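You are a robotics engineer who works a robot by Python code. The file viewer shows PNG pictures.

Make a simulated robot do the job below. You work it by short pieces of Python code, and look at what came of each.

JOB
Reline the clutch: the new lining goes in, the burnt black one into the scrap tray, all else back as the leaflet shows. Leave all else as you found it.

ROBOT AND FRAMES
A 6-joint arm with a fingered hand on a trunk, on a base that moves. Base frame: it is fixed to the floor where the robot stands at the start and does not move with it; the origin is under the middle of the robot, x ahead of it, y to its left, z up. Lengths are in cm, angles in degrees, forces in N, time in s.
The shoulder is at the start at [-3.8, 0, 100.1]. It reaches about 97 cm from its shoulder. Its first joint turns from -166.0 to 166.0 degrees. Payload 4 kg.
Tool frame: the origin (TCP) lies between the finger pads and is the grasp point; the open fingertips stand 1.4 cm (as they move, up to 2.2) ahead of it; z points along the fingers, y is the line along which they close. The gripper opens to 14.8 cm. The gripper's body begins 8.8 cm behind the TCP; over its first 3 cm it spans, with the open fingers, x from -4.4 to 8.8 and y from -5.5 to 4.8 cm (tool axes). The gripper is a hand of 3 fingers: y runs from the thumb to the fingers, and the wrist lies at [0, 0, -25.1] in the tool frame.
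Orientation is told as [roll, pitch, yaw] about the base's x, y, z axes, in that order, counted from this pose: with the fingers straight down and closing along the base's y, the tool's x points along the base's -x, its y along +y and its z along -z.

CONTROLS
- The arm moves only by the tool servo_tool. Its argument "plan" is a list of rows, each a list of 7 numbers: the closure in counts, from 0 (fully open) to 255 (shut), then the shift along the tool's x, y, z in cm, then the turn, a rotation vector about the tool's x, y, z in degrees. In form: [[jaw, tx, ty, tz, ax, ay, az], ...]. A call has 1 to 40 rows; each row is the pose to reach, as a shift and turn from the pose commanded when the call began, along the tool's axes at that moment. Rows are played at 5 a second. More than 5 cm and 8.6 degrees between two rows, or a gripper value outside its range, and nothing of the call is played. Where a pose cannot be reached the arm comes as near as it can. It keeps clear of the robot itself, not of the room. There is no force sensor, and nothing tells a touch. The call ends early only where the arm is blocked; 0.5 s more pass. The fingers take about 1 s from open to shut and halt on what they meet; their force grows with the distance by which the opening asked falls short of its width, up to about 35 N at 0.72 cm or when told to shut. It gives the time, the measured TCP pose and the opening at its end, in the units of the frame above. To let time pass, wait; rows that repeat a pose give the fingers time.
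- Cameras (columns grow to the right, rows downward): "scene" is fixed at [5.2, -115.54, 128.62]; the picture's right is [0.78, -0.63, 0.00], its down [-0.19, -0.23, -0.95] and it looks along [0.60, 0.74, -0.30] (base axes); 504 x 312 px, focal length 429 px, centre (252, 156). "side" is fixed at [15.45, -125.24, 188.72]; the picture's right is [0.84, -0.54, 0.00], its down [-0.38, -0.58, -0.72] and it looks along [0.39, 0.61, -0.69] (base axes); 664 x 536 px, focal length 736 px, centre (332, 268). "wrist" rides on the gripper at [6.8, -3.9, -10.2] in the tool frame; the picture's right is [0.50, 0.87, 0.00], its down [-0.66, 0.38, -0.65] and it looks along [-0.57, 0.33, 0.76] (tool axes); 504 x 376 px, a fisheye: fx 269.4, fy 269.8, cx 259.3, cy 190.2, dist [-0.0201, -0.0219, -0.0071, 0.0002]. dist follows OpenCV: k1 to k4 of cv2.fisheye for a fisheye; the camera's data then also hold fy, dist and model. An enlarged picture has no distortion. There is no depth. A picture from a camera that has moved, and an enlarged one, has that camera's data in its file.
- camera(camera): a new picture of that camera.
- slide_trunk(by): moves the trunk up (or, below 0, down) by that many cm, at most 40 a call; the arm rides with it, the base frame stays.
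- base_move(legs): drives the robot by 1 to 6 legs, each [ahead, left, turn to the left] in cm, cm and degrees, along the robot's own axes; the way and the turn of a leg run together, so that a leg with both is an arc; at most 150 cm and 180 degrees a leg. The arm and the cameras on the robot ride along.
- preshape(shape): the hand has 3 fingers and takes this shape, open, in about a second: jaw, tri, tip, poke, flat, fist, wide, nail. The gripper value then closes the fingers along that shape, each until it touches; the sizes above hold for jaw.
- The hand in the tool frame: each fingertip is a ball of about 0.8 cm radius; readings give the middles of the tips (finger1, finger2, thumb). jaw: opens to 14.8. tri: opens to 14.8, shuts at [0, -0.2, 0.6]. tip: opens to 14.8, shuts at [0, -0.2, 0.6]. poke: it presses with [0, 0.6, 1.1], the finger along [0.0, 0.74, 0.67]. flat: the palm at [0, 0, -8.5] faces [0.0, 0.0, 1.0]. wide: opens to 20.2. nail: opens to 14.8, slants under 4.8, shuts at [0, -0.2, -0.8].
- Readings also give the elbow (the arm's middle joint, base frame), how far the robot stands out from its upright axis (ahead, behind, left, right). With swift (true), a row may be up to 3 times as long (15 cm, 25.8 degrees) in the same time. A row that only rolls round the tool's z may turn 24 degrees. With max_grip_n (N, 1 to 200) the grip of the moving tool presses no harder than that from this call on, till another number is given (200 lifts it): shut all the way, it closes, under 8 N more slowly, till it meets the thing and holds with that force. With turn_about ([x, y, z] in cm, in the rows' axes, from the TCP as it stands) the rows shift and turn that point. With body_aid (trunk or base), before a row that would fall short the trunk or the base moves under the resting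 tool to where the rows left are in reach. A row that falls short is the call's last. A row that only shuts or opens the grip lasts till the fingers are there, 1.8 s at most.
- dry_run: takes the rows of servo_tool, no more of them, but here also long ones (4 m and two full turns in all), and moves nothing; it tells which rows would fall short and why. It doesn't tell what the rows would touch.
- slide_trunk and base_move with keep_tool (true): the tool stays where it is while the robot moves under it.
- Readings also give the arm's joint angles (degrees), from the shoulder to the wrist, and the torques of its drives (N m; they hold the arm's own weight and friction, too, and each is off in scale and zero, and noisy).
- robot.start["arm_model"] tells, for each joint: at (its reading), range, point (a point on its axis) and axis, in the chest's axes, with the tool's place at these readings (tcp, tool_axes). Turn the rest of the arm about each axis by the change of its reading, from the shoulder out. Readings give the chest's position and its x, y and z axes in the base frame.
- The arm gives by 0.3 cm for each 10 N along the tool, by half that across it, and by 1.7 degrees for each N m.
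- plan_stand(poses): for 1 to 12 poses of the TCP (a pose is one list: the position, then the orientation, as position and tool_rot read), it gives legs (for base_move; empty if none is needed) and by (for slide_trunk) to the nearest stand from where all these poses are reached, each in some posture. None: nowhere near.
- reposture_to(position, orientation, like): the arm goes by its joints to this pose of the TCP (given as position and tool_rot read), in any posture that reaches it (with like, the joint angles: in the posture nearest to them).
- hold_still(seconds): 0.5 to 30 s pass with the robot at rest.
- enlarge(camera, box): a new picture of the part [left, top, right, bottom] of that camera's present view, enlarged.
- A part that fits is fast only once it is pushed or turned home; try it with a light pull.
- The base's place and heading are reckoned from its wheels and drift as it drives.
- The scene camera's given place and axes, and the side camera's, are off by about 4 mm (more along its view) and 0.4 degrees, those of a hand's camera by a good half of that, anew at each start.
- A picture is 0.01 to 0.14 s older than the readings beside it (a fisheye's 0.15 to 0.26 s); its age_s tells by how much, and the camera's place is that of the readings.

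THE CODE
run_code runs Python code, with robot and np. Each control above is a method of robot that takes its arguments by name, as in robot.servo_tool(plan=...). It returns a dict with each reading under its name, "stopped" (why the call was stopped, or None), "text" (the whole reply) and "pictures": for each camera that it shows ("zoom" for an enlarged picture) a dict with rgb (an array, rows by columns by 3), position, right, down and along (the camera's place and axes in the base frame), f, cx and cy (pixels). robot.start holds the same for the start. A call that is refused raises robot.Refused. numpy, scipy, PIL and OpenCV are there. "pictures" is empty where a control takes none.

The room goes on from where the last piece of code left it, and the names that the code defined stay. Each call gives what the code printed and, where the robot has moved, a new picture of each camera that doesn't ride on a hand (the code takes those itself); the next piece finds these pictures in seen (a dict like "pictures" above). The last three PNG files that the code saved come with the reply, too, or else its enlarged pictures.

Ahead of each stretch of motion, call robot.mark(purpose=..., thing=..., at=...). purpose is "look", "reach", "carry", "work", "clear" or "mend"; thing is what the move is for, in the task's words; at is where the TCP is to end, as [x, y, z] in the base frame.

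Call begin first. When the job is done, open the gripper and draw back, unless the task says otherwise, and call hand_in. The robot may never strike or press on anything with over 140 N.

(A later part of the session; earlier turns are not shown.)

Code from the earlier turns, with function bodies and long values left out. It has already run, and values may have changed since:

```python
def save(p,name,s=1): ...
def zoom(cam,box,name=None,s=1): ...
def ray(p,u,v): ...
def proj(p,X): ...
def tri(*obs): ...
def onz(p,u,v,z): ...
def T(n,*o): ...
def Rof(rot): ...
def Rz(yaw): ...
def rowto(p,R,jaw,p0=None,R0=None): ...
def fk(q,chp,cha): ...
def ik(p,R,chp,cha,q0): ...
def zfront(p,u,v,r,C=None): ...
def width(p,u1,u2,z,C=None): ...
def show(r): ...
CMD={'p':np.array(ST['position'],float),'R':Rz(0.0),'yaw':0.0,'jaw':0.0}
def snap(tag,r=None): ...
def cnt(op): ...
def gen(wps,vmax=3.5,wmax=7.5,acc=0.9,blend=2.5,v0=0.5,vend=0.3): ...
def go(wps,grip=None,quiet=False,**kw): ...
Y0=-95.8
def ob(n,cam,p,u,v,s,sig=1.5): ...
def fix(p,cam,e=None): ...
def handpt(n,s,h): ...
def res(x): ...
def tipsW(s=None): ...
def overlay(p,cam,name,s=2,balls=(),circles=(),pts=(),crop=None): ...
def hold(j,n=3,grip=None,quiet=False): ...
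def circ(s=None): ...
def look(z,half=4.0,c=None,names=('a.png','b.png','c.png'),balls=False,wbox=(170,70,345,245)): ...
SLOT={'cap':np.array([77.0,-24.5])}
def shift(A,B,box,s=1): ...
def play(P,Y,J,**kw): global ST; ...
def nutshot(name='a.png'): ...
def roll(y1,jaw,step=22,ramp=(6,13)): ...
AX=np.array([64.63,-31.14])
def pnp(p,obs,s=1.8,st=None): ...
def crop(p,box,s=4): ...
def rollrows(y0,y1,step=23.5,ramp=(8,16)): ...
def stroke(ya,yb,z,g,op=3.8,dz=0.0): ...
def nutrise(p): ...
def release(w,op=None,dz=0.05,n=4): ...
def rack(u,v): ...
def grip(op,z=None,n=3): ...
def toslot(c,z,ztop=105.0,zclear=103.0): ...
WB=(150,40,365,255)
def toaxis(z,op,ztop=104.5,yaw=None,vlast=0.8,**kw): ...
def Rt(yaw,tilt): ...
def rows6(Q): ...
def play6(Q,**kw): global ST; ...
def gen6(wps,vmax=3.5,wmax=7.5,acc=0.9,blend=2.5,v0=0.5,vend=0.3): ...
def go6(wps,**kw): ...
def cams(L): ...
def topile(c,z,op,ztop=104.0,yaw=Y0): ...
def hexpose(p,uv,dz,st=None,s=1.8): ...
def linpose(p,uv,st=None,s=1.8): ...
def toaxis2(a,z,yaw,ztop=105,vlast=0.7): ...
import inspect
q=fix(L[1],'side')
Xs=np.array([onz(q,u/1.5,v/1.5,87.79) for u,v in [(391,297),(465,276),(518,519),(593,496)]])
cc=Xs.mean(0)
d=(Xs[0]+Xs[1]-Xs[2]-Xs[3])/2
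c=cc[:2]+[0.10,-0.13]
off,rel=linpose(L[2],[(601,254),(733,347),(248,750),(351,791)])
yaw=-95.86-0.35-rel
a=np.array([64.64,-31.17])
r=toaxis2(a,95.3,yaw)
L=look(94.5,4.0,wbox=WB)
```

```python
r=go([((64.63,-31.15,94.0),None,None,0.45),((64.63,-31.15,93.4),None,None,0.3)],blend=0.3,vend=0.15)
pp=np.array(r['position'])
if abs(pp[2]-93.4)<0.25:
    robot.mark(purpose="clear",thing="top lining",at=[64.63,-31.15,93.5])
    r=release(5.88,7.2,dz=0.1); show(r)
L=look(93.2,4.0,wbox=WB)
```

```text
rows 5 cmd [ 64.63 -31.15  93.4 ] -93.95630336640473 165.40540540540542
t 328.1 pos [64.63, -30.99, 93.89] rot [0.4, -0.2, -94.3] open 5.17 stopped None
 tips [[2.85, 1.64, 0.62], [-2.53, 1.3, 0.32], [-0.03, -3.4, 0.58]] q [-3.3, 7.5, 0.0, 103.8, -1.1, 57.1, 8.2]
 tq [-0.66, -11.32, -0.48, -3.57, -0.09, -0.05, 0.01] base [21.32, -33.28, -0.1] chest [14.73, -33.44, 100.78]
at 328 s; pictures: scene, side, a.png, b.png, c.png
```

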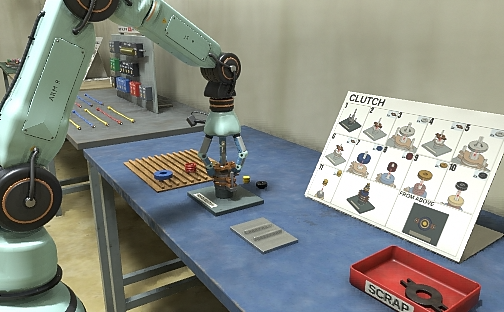

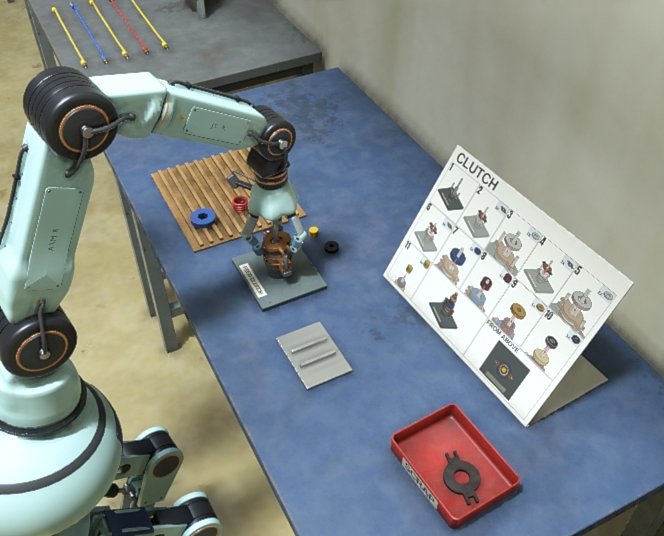

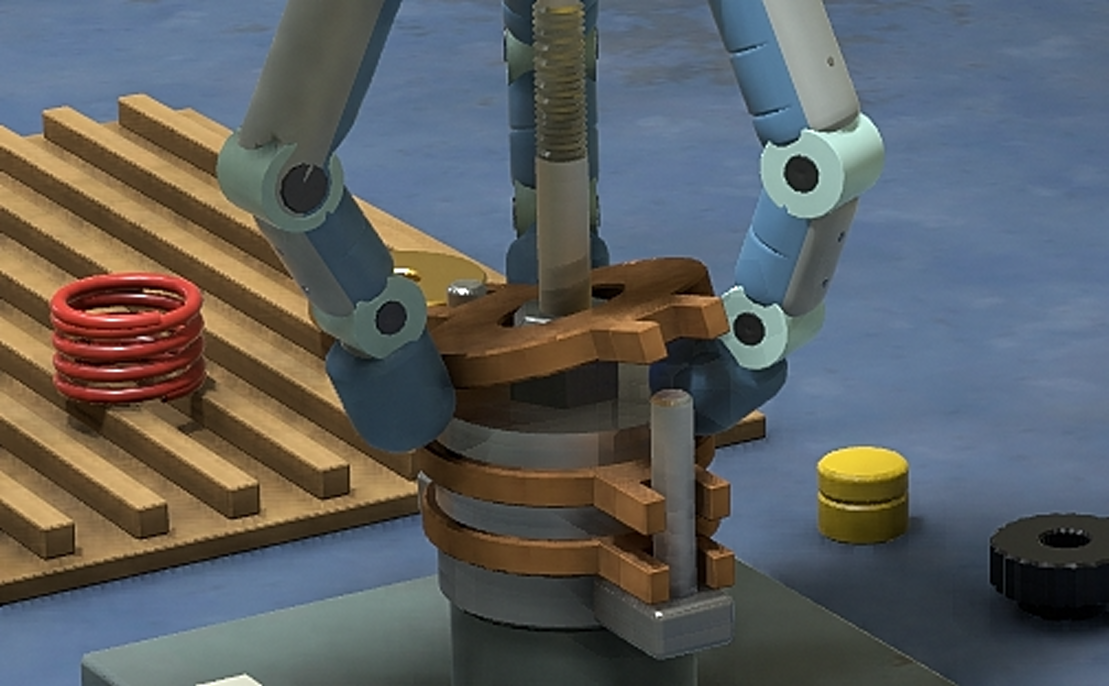

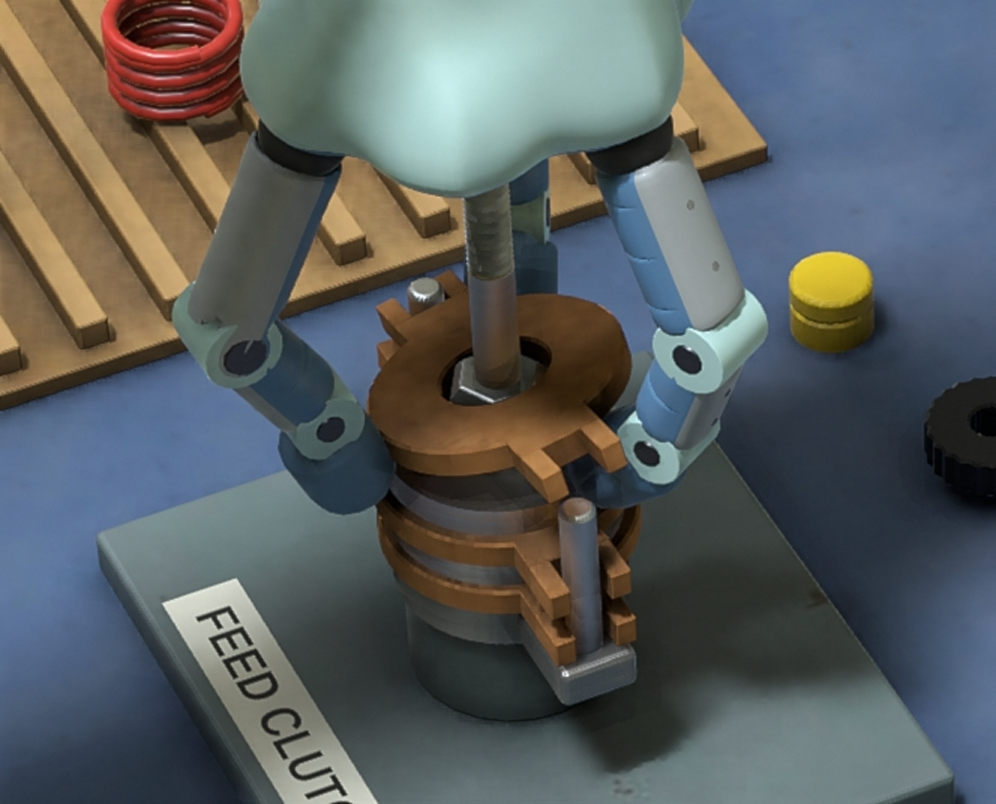

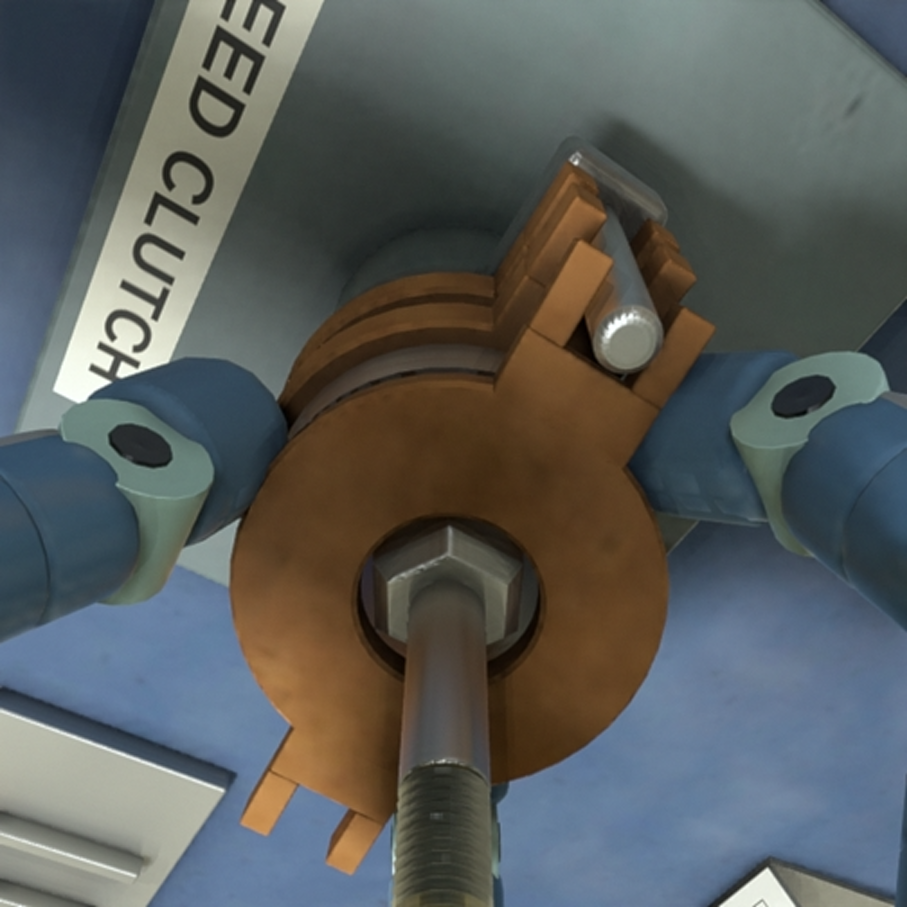

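```python
robot.mark(purpose="mend",thing="top lining",at=[64.63,-31.15,93.7])
p=CMD['p'].copy()
os=[5.3,5.55,5.8,6.1,6.4,6.8,7.2]
zs=[93.65,93.7,93.7,93.7,93.7,93.7,93.7]
r=play([np.r_[p[:2],z] for z in zs],[CMD['yaw']]*7,[cnt(o) for o in os]); show(r)
L=look(93.2,4.0,wbox=WB)
```

```text
t 330.2 pos [64.75, -30.99, 93.79] rot [-0.1, 0.0, -93.7] open 7.15 stopped None
 tips [[3.63, 2.12, 0.67], [-3.75, 2.2, 0.63], [0.02, -4.36, 0.61]] q [-3.1, 7.7, 0.0, 103.7, -0.7, 57.4, 7.3]
 tq [-0.39, -14.98, 0.13, -6.61, -0.03, 0.17, 0.02] base [21.33, -33.28, -0.1] chest [14.78, -33.44, 100.78]
at 330 s; pictures: scene, side, a.png, b.png, c.png
```

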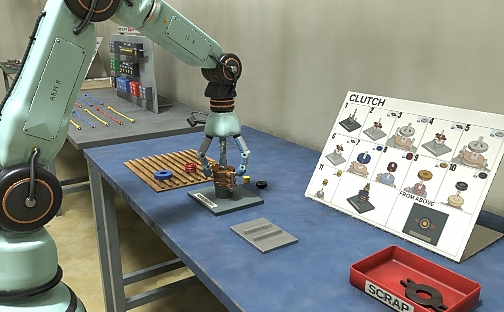

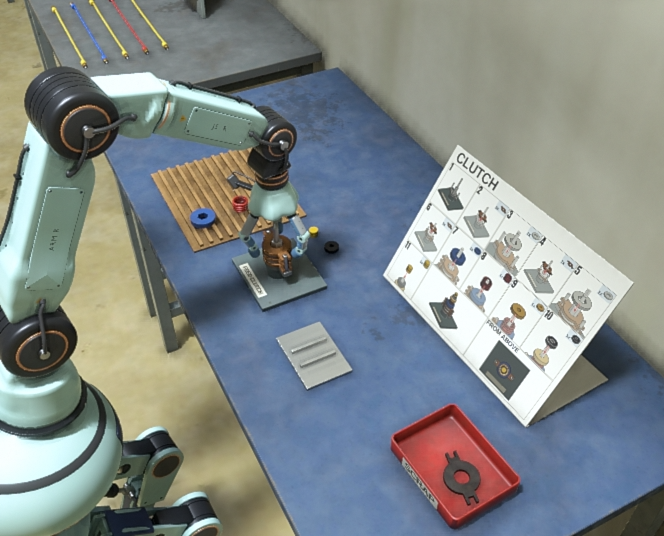

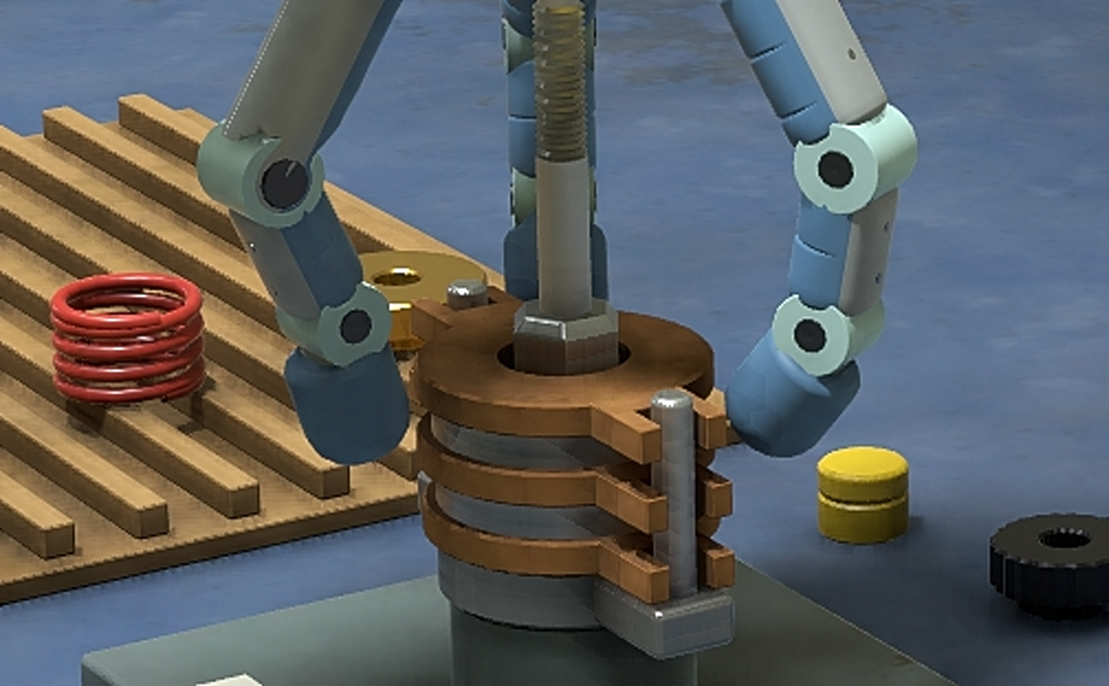

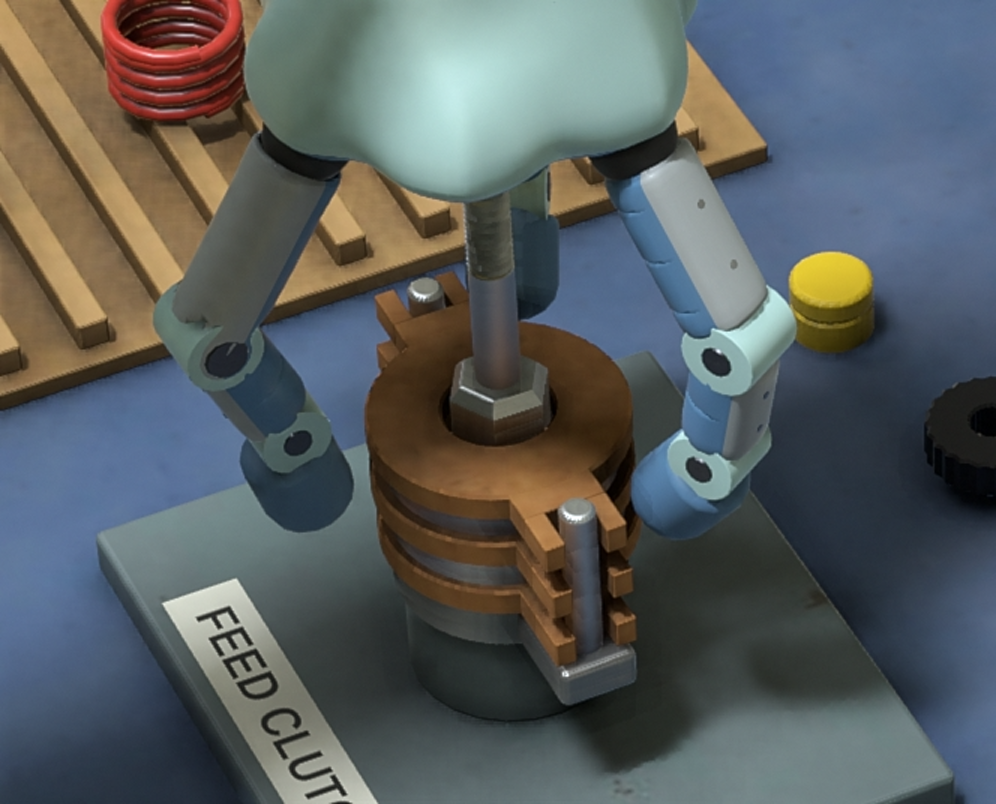

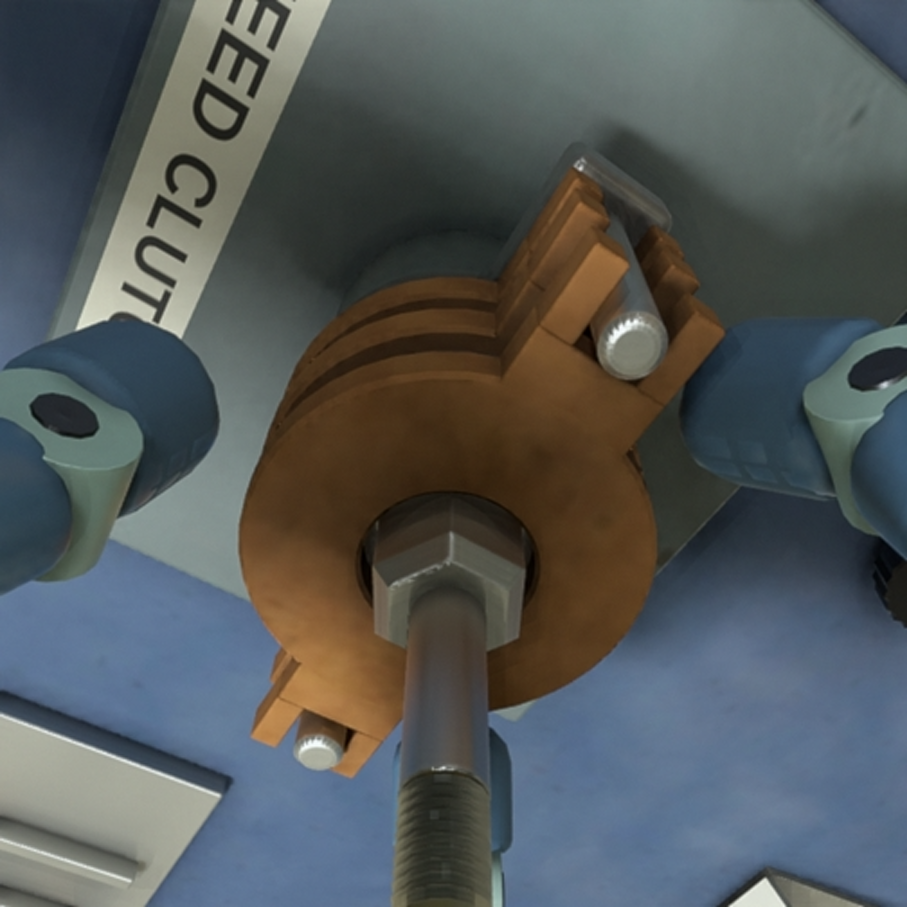

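```python
L=look(86.8,4.0,c=np.array(SLOT['stack']),names=('a.png','b.png',None))
p=zoom('scene',[325,110,490,215]); save(p,'c.png',2.4)
```

```text
at 330 s; pictures: a.png, b.png, c.png
```

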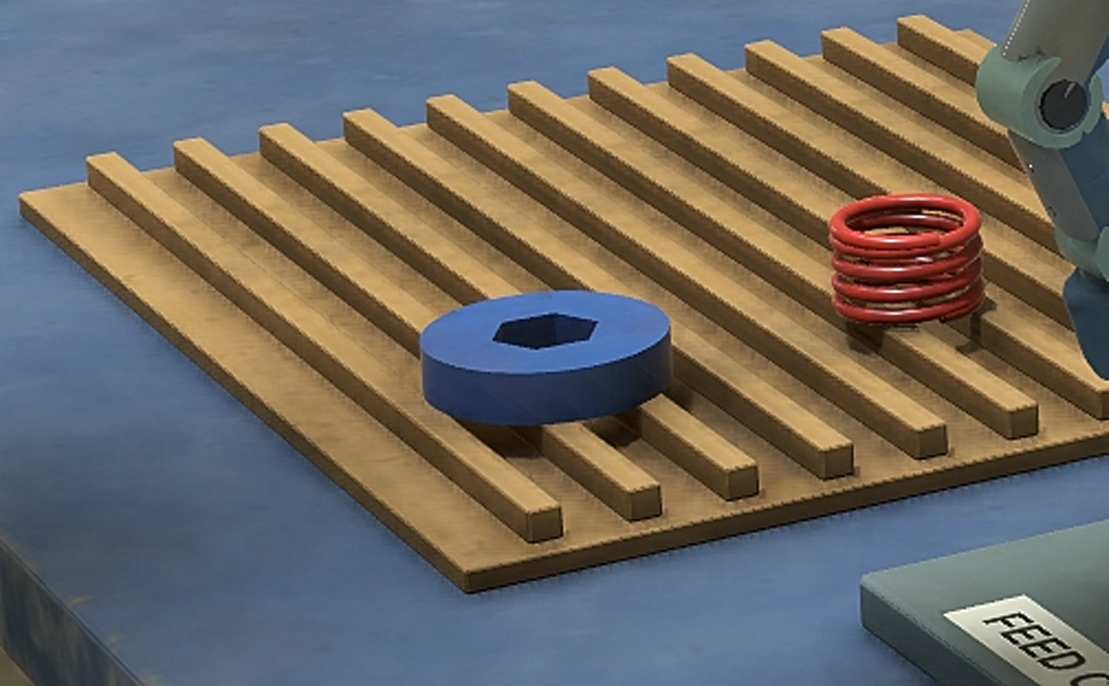

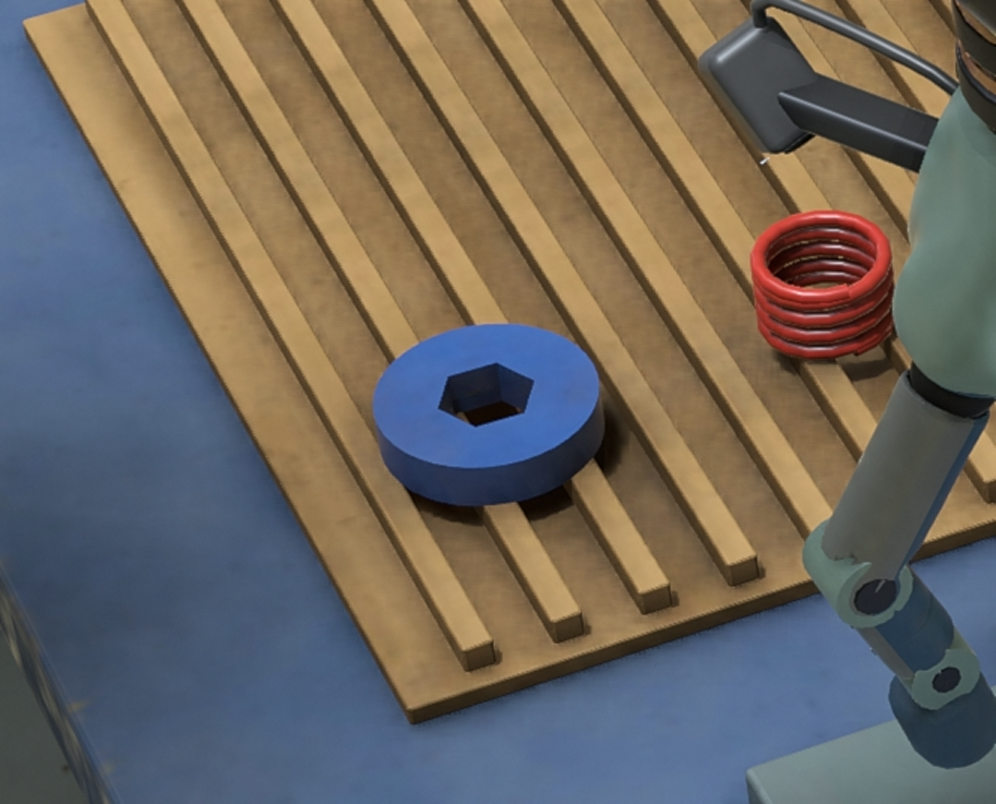

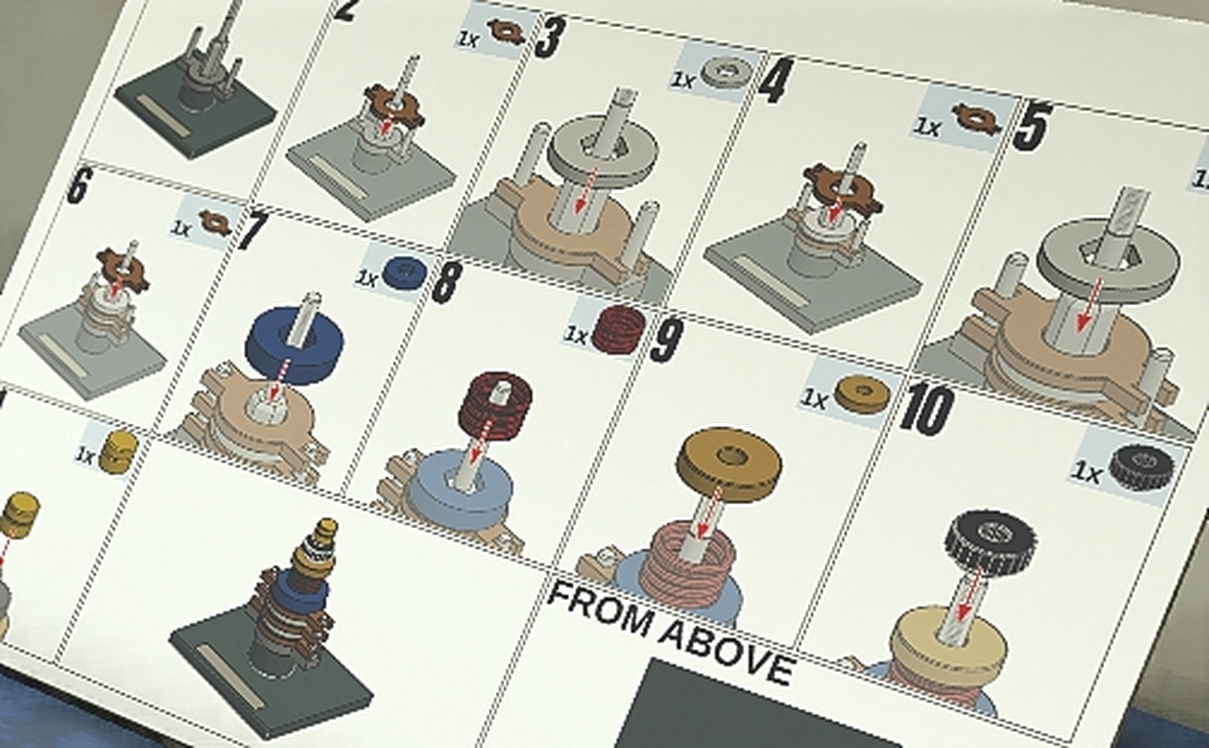

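```python
q=fix(L[1],'side')
uv=[(496,363),(533,379),(526,410),(478,427),(439,411),(447,379)]
X=np.array([onz(q,u/1.5,v/1.5,87.2) for u,v in uv]); cc=X.mean(0); d=X[:,:2]-cc[:2]
print(cc, np.degrees(np.angle(np.exp(6j*np.arctan2(d[:,1],d[:,0])).mean())/6), np.linalg.norm(d,axis=1), onz(fix(L[0],'scene'),545.5/2.2,331/2.2,87.2))
c=cc[:2]+[0.13,-0.13]
assert np.linalg.norm(c-SLOT['stack'])<0.4
robot.mark(purpose="reach",thing="blue pressure plate",at=[*c,87.75])
r=topile(c,87.78,6.6)
r=grip(4.75); show(r); print(circ())
robot.mark(purpose="carry",thing="blue pressure plate",at=[*AX,94.85])
r=go([((*c,89.0),None,None,0.5)])
L=look(88.2,4.0,c=c,wbox=WB)
```

```text
[58.714 -8.687 87.2  ] -4.032283586124541 [1.203 1.207 1.17  1.207 1.23  1.189] [58.699 -8.701 87.2  ]
rows 20 cmd [58.844 -8.817 87.78 ] -95.8 141.2837837837838
t 334.5 pos [58.76, -8.67, 87.87] rot [0.0, 0.1, -95.6] open 6.65 stopped None
 tips [[3.6, 2.12, 0.66], [-3.47, 2.02, 0.6], [0.0, -4.13, 0.65]] q [-33.1, 15.1, 0.0, 105.7, -7.9, 49.9, 43.5]
 tq [-2.1, -16.35, -0.47, -5.53, -0.01, -0.04, 0.05] base [21.33, -33.28, -0.1] chest [14.79, -33.44, 100.78]
t 335.8 pos [58.74, -8.68, 87.84] rot [0.0, 0.1, -95.6] open 5.34 stopped None
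 tips [[2.84, 1.57, 0.48], [-2.82, 1.59, 0.49], [0.09, -3.37, 0.54]] q [-33.1, 15.1, 0.0, 105.8, -7.9, 49.9, 43.5]
 tq [-2.3, -17.08, -0.43, -6.37, 0.07, 0.03, 0.07] base [21.32, -33.28, -0.1] chest [14.78, -33.44, 100.78]
(array([ 0.  , -0.09]), np.float64(4.97), array([58.65, -8.67, 87.34]))
rows 3 cmd [58.844 -8.817 89.   ] -95.8 173.15878378378378
t 336.9 pos [58.72, -8.78, 88.97] rot [0.0, 0.1, -95.6] open 5.34 stopped None
 tips [[2.84, 1.57, 0.48], [-2.82, 1.59, 0.49], [0.09, -3.37, 0.54]] q [-33.2, 14.1, 0.0, 105.1, -7.7, 51.5, 43.4]
 tq [-2.48, -17.47, -0.59, -7.09, 0.12, 0.24, 0.02] base [21.33, -33.28, -0.1] chest [14.79, -33.43, 100.78]
at 337 s; pictures: scene, side, a.png, b.png, c.png
```

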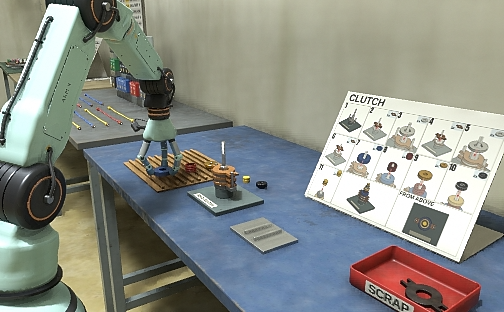

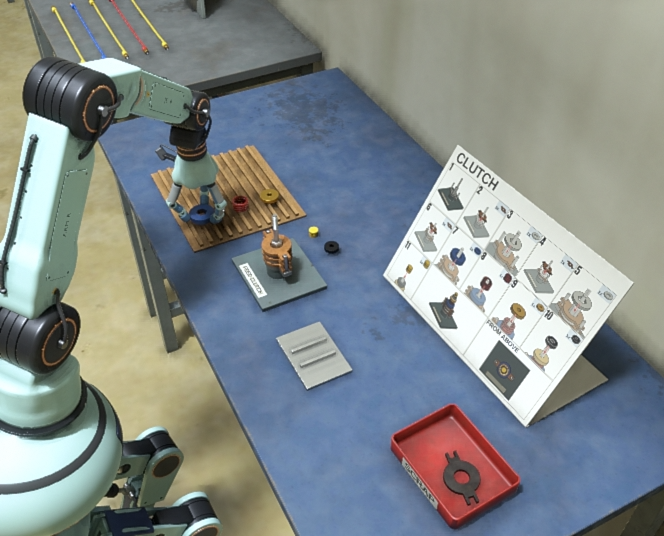

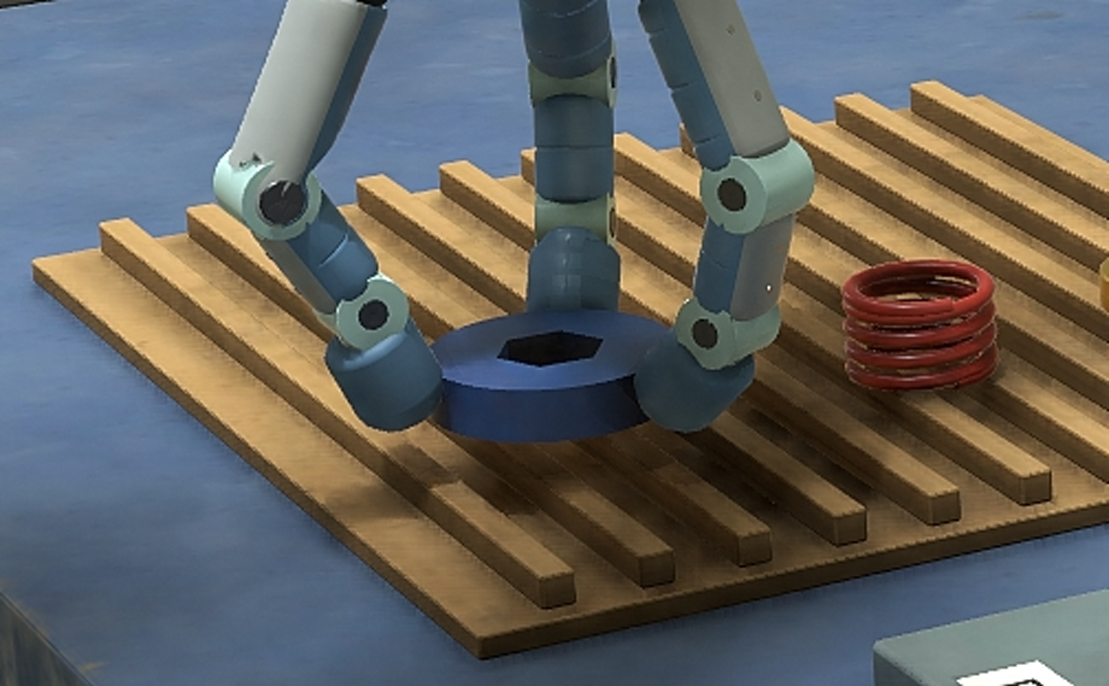

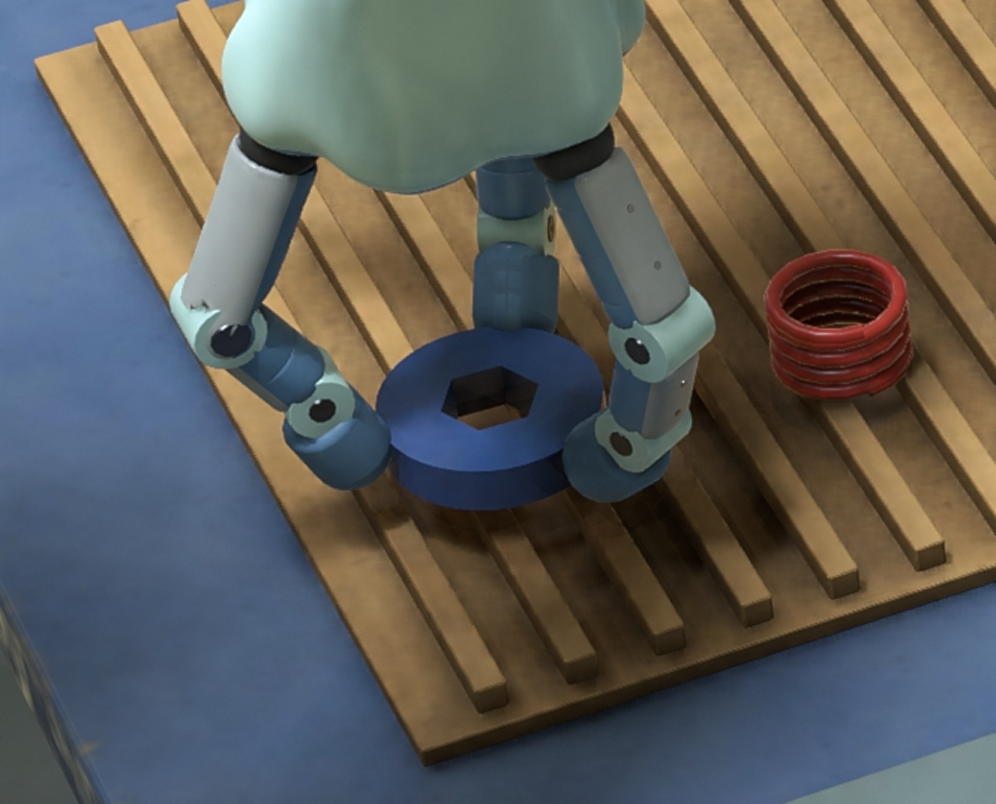

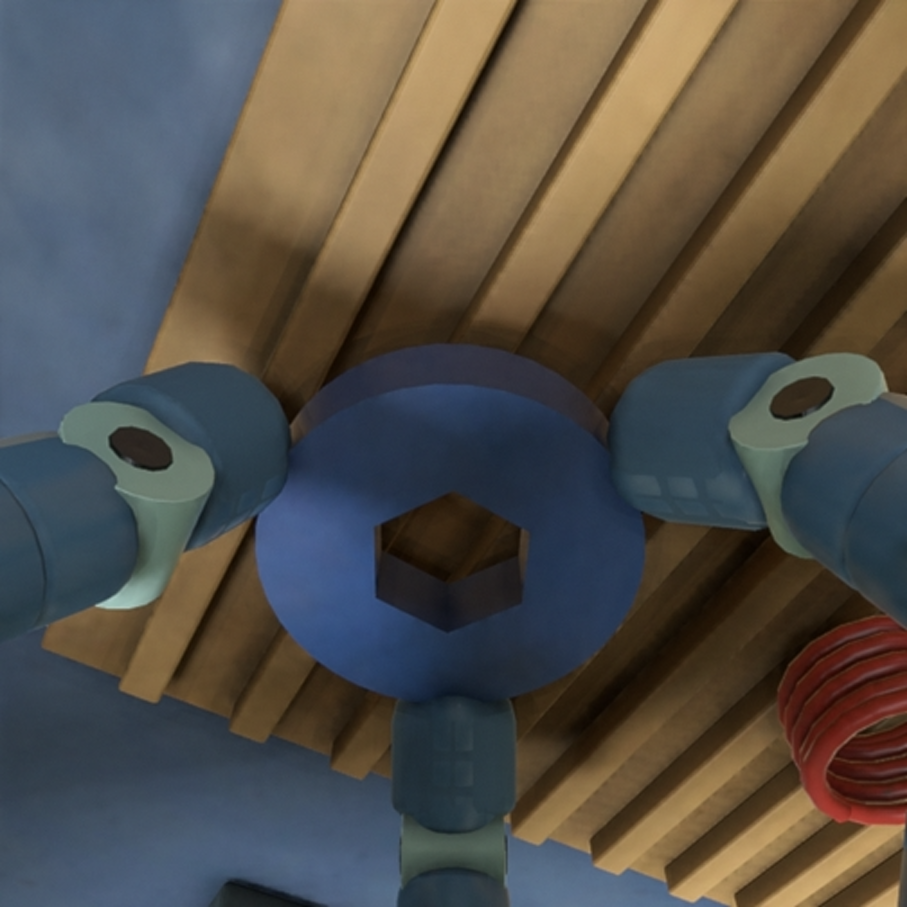

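```python
off,rel=hexpose(L[2],[(452,491),(528,531),(522,602),(448,632),(375,597),(374,526)],-0.62)
yaw=Y0-rel-0.3; print(yaw)
a=np.array([64.53,-31.10])
r=toaxis2(a,96.6,yaw,ztop=105.3)
L=look(95.3,4.0,wbox=WB)
```

```text
centre rel [0.03 0.06] hex turn vs hand -2.3 radii [1.215 1.226 1.239 1.231 1.233 1.227]
-93.8137993360338
rows 19 cmd [ 64.53 -31.1   96.6 ] -93.8137993360338 173.15878378378378
t 341.1 pos [64.49, -31.05, 96.47] rot [-0.2, -0.1, -93.8] open 5.28 stopped None
 tips [[2.84, 1.57, 0.48], [-2.74, 1.72, 0.44], [0.0, -3.12, 0.52]] q [-3.3, 5.9, 0.0, 101.3, -0.8, 61.7, 7.6]
 tq [-0.65, -16.54, -0.01, -7.33, 0.09, 0.06, -0.03] base [21.33, -33.28, -0.1] chest [14.79, -33.44, 100.78]
at 341 s; pictures: scene, side, a.png, b.png, c.png
```

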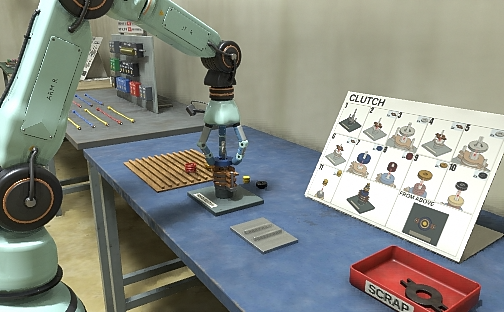

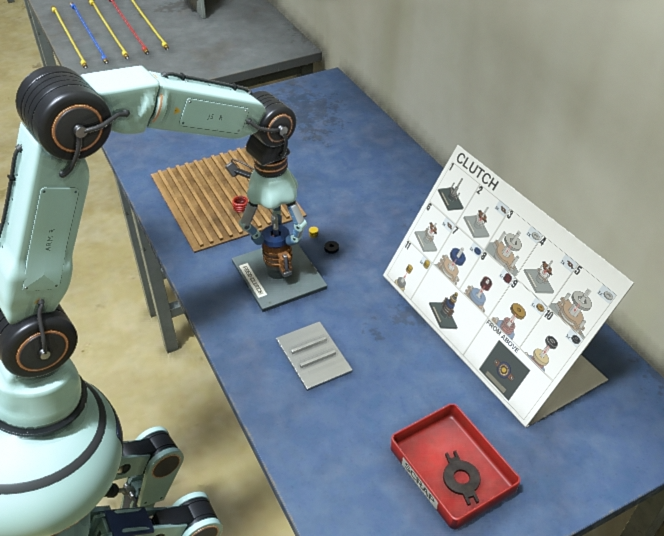

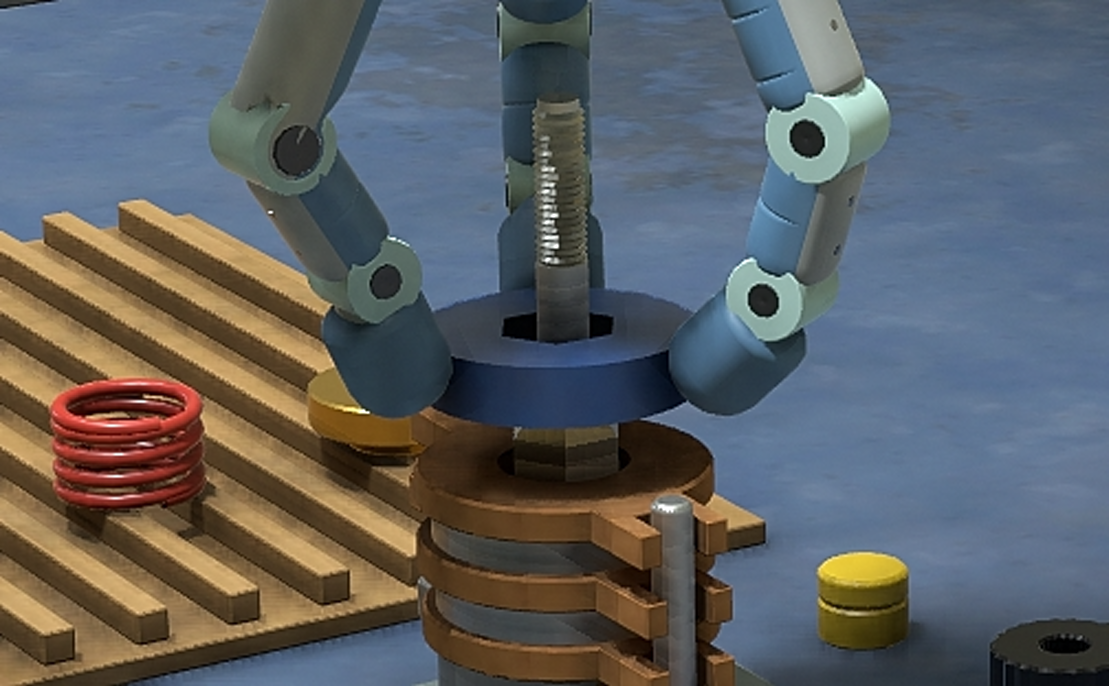

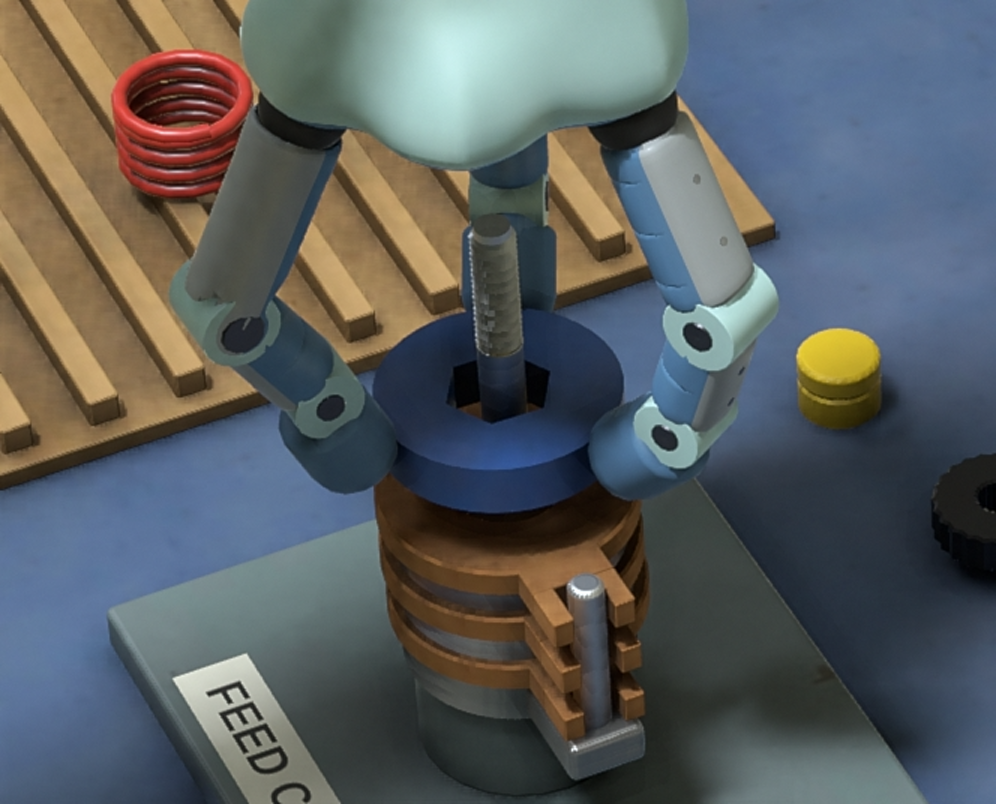

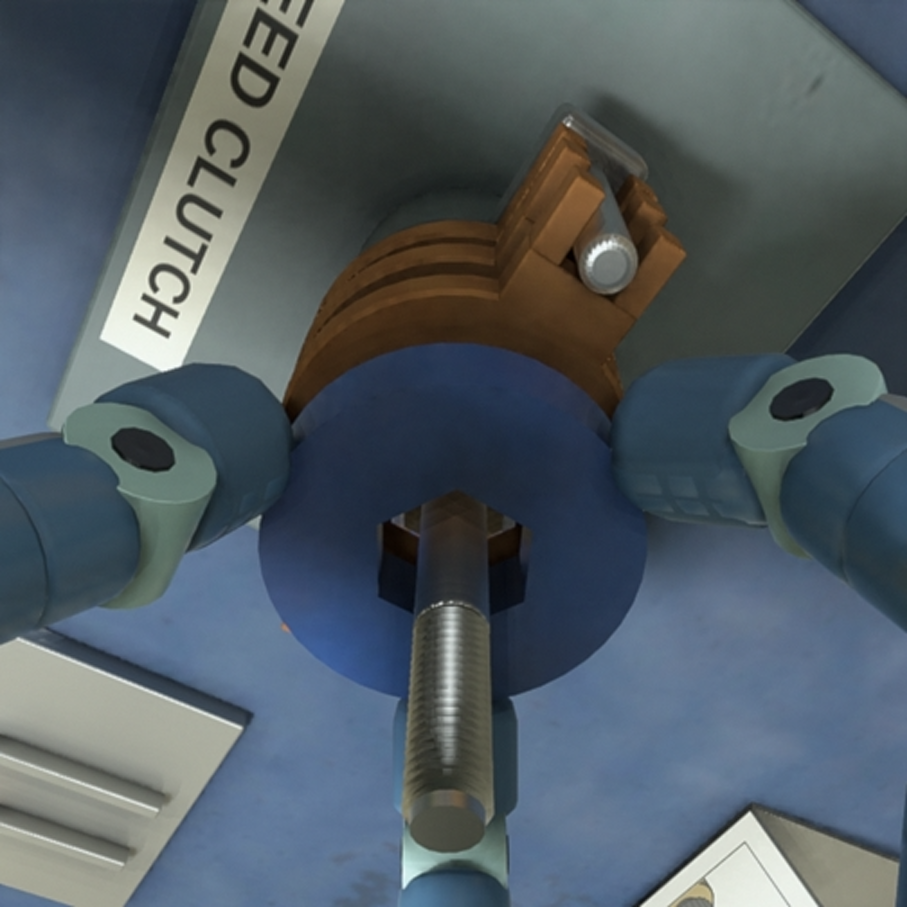

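```python
r=go([((64.57,-31.19,96.25),None,None,0.3),((64.57,-31.19,95.4),None,None,0.3),((64.57,-31.19,95.0),None,None,0.3)],blend=0.2,vend=0.15)
print(circ())
L=look(94.5,4.0,wbox=WB)
```

```text
rows 6 cmd [ 64.57 -31.19  95.  ] -93.8137993360338 173.15878378378378
t 342.6 pos [64.6, -31.05, 95.05] rot [-0.2, -0.1, -93.8] open 5.28 stopped None
 tips [[2.84, 1.57, 0.48], [-2.74, 1.72, 0.44], [0.0, -3.12, 0.52]] q [-3.2, 6.9, 0.0, 102.5, -0.8, 59.5, 7.5]
 tq [0.11, -15.88, -0.27, -7.11, 0.11, 0.06, 0.0] base [21.33, -33.28, -0.1] chest [14.79, -33.44, 100.78]
(array([0.01, 0.08]), np.float64(4.8), array([ 64.68, -31.05,  94.57]))
at 343 s; pictures: scene, side, a.png, b.png, c.png
```

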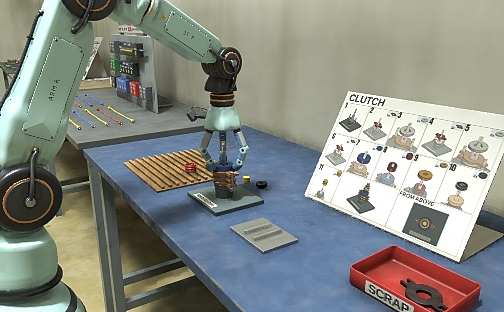

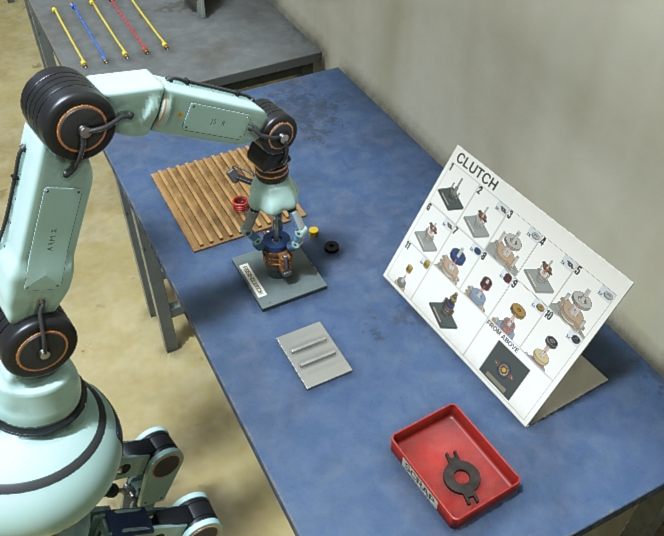

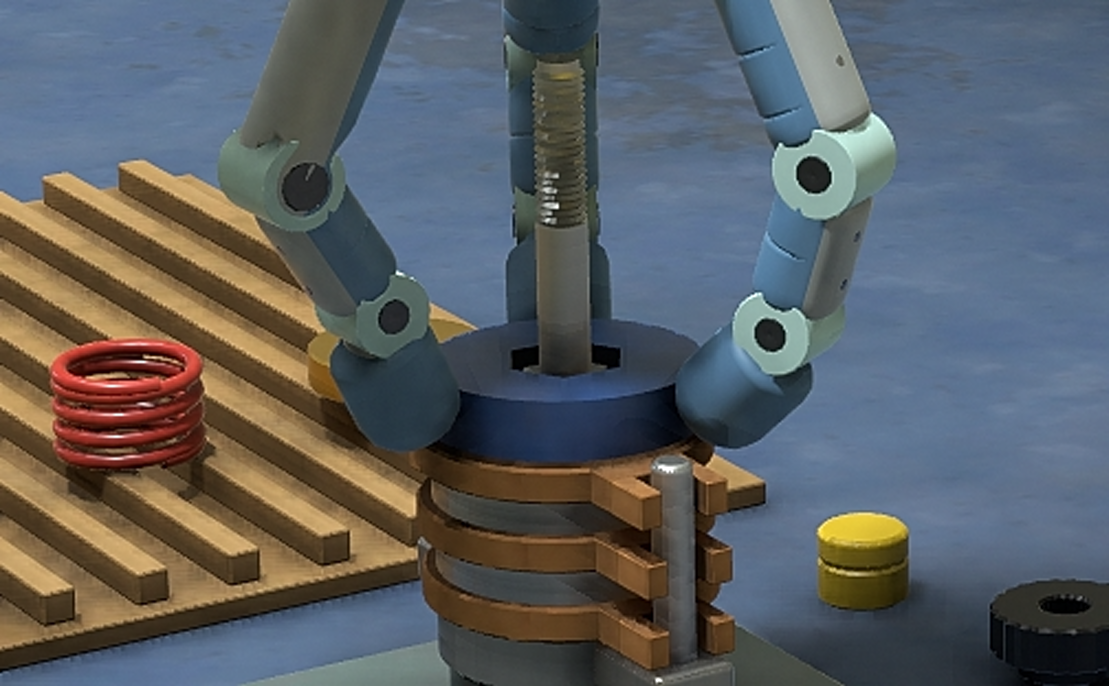

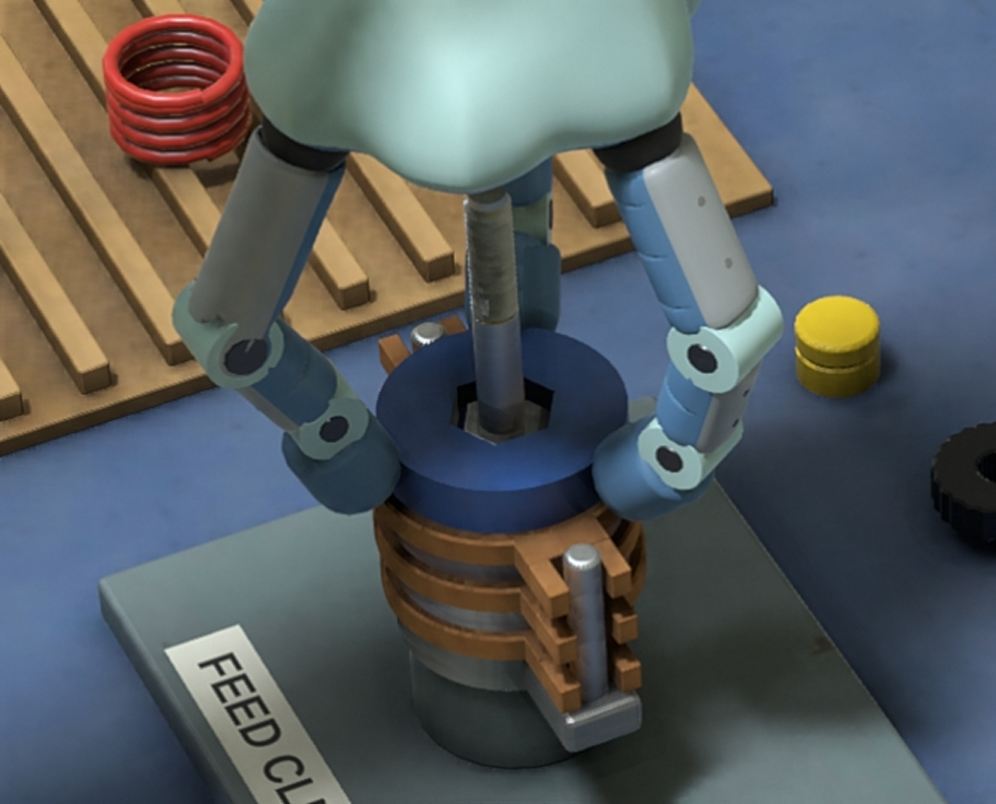

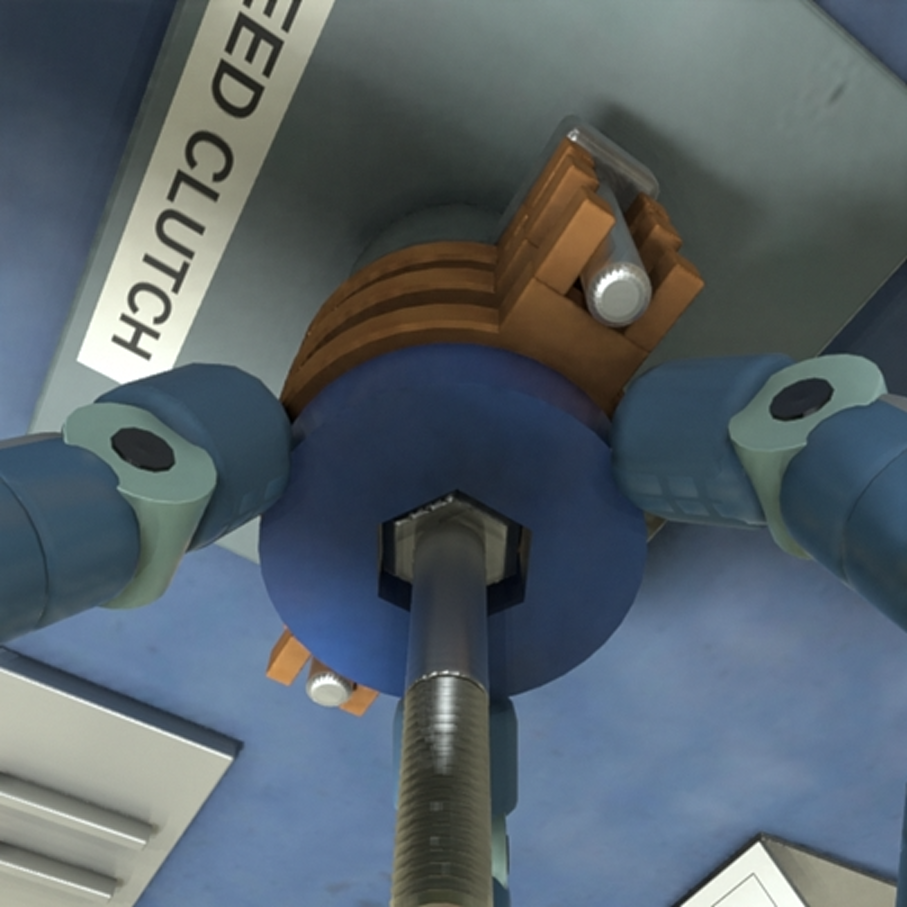

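```python
robot.mark(purpose="clear",thing="blue pressure plate",at=[64.57,-31.19,95.05])
r=release(5.4,6.6,dz=0.05); show(r)
L1=look(94.3,4.0,names=('c.png',None,None))
L=look(87.2,3.0,c=np.array([70.5,-10.0]),names=('a.png','b.png',None))
```

```text
t 344.1 pos [64.58, -31.06, 95.09] rot [-0.2, -0.1, -93.8] open 6.61 stopped None
 tips [[3.52, 2.04, 0.58], [-3.45, 2.09, 0.62], [0.0, -4.03, 0.49]] q [-3.1, 6.9, 0.0, 102.4, -0.8, 59.6, 7.5]
 tq [-0.55, -15.34, -0.18, -6.51, 0.11, 0.14, 0.03] base [21.33, -33.28, -0.1] chest [14.78, -33.44, 100.78]
at 344 s; pictures: scene, side, c.png, a.png, b.png
```

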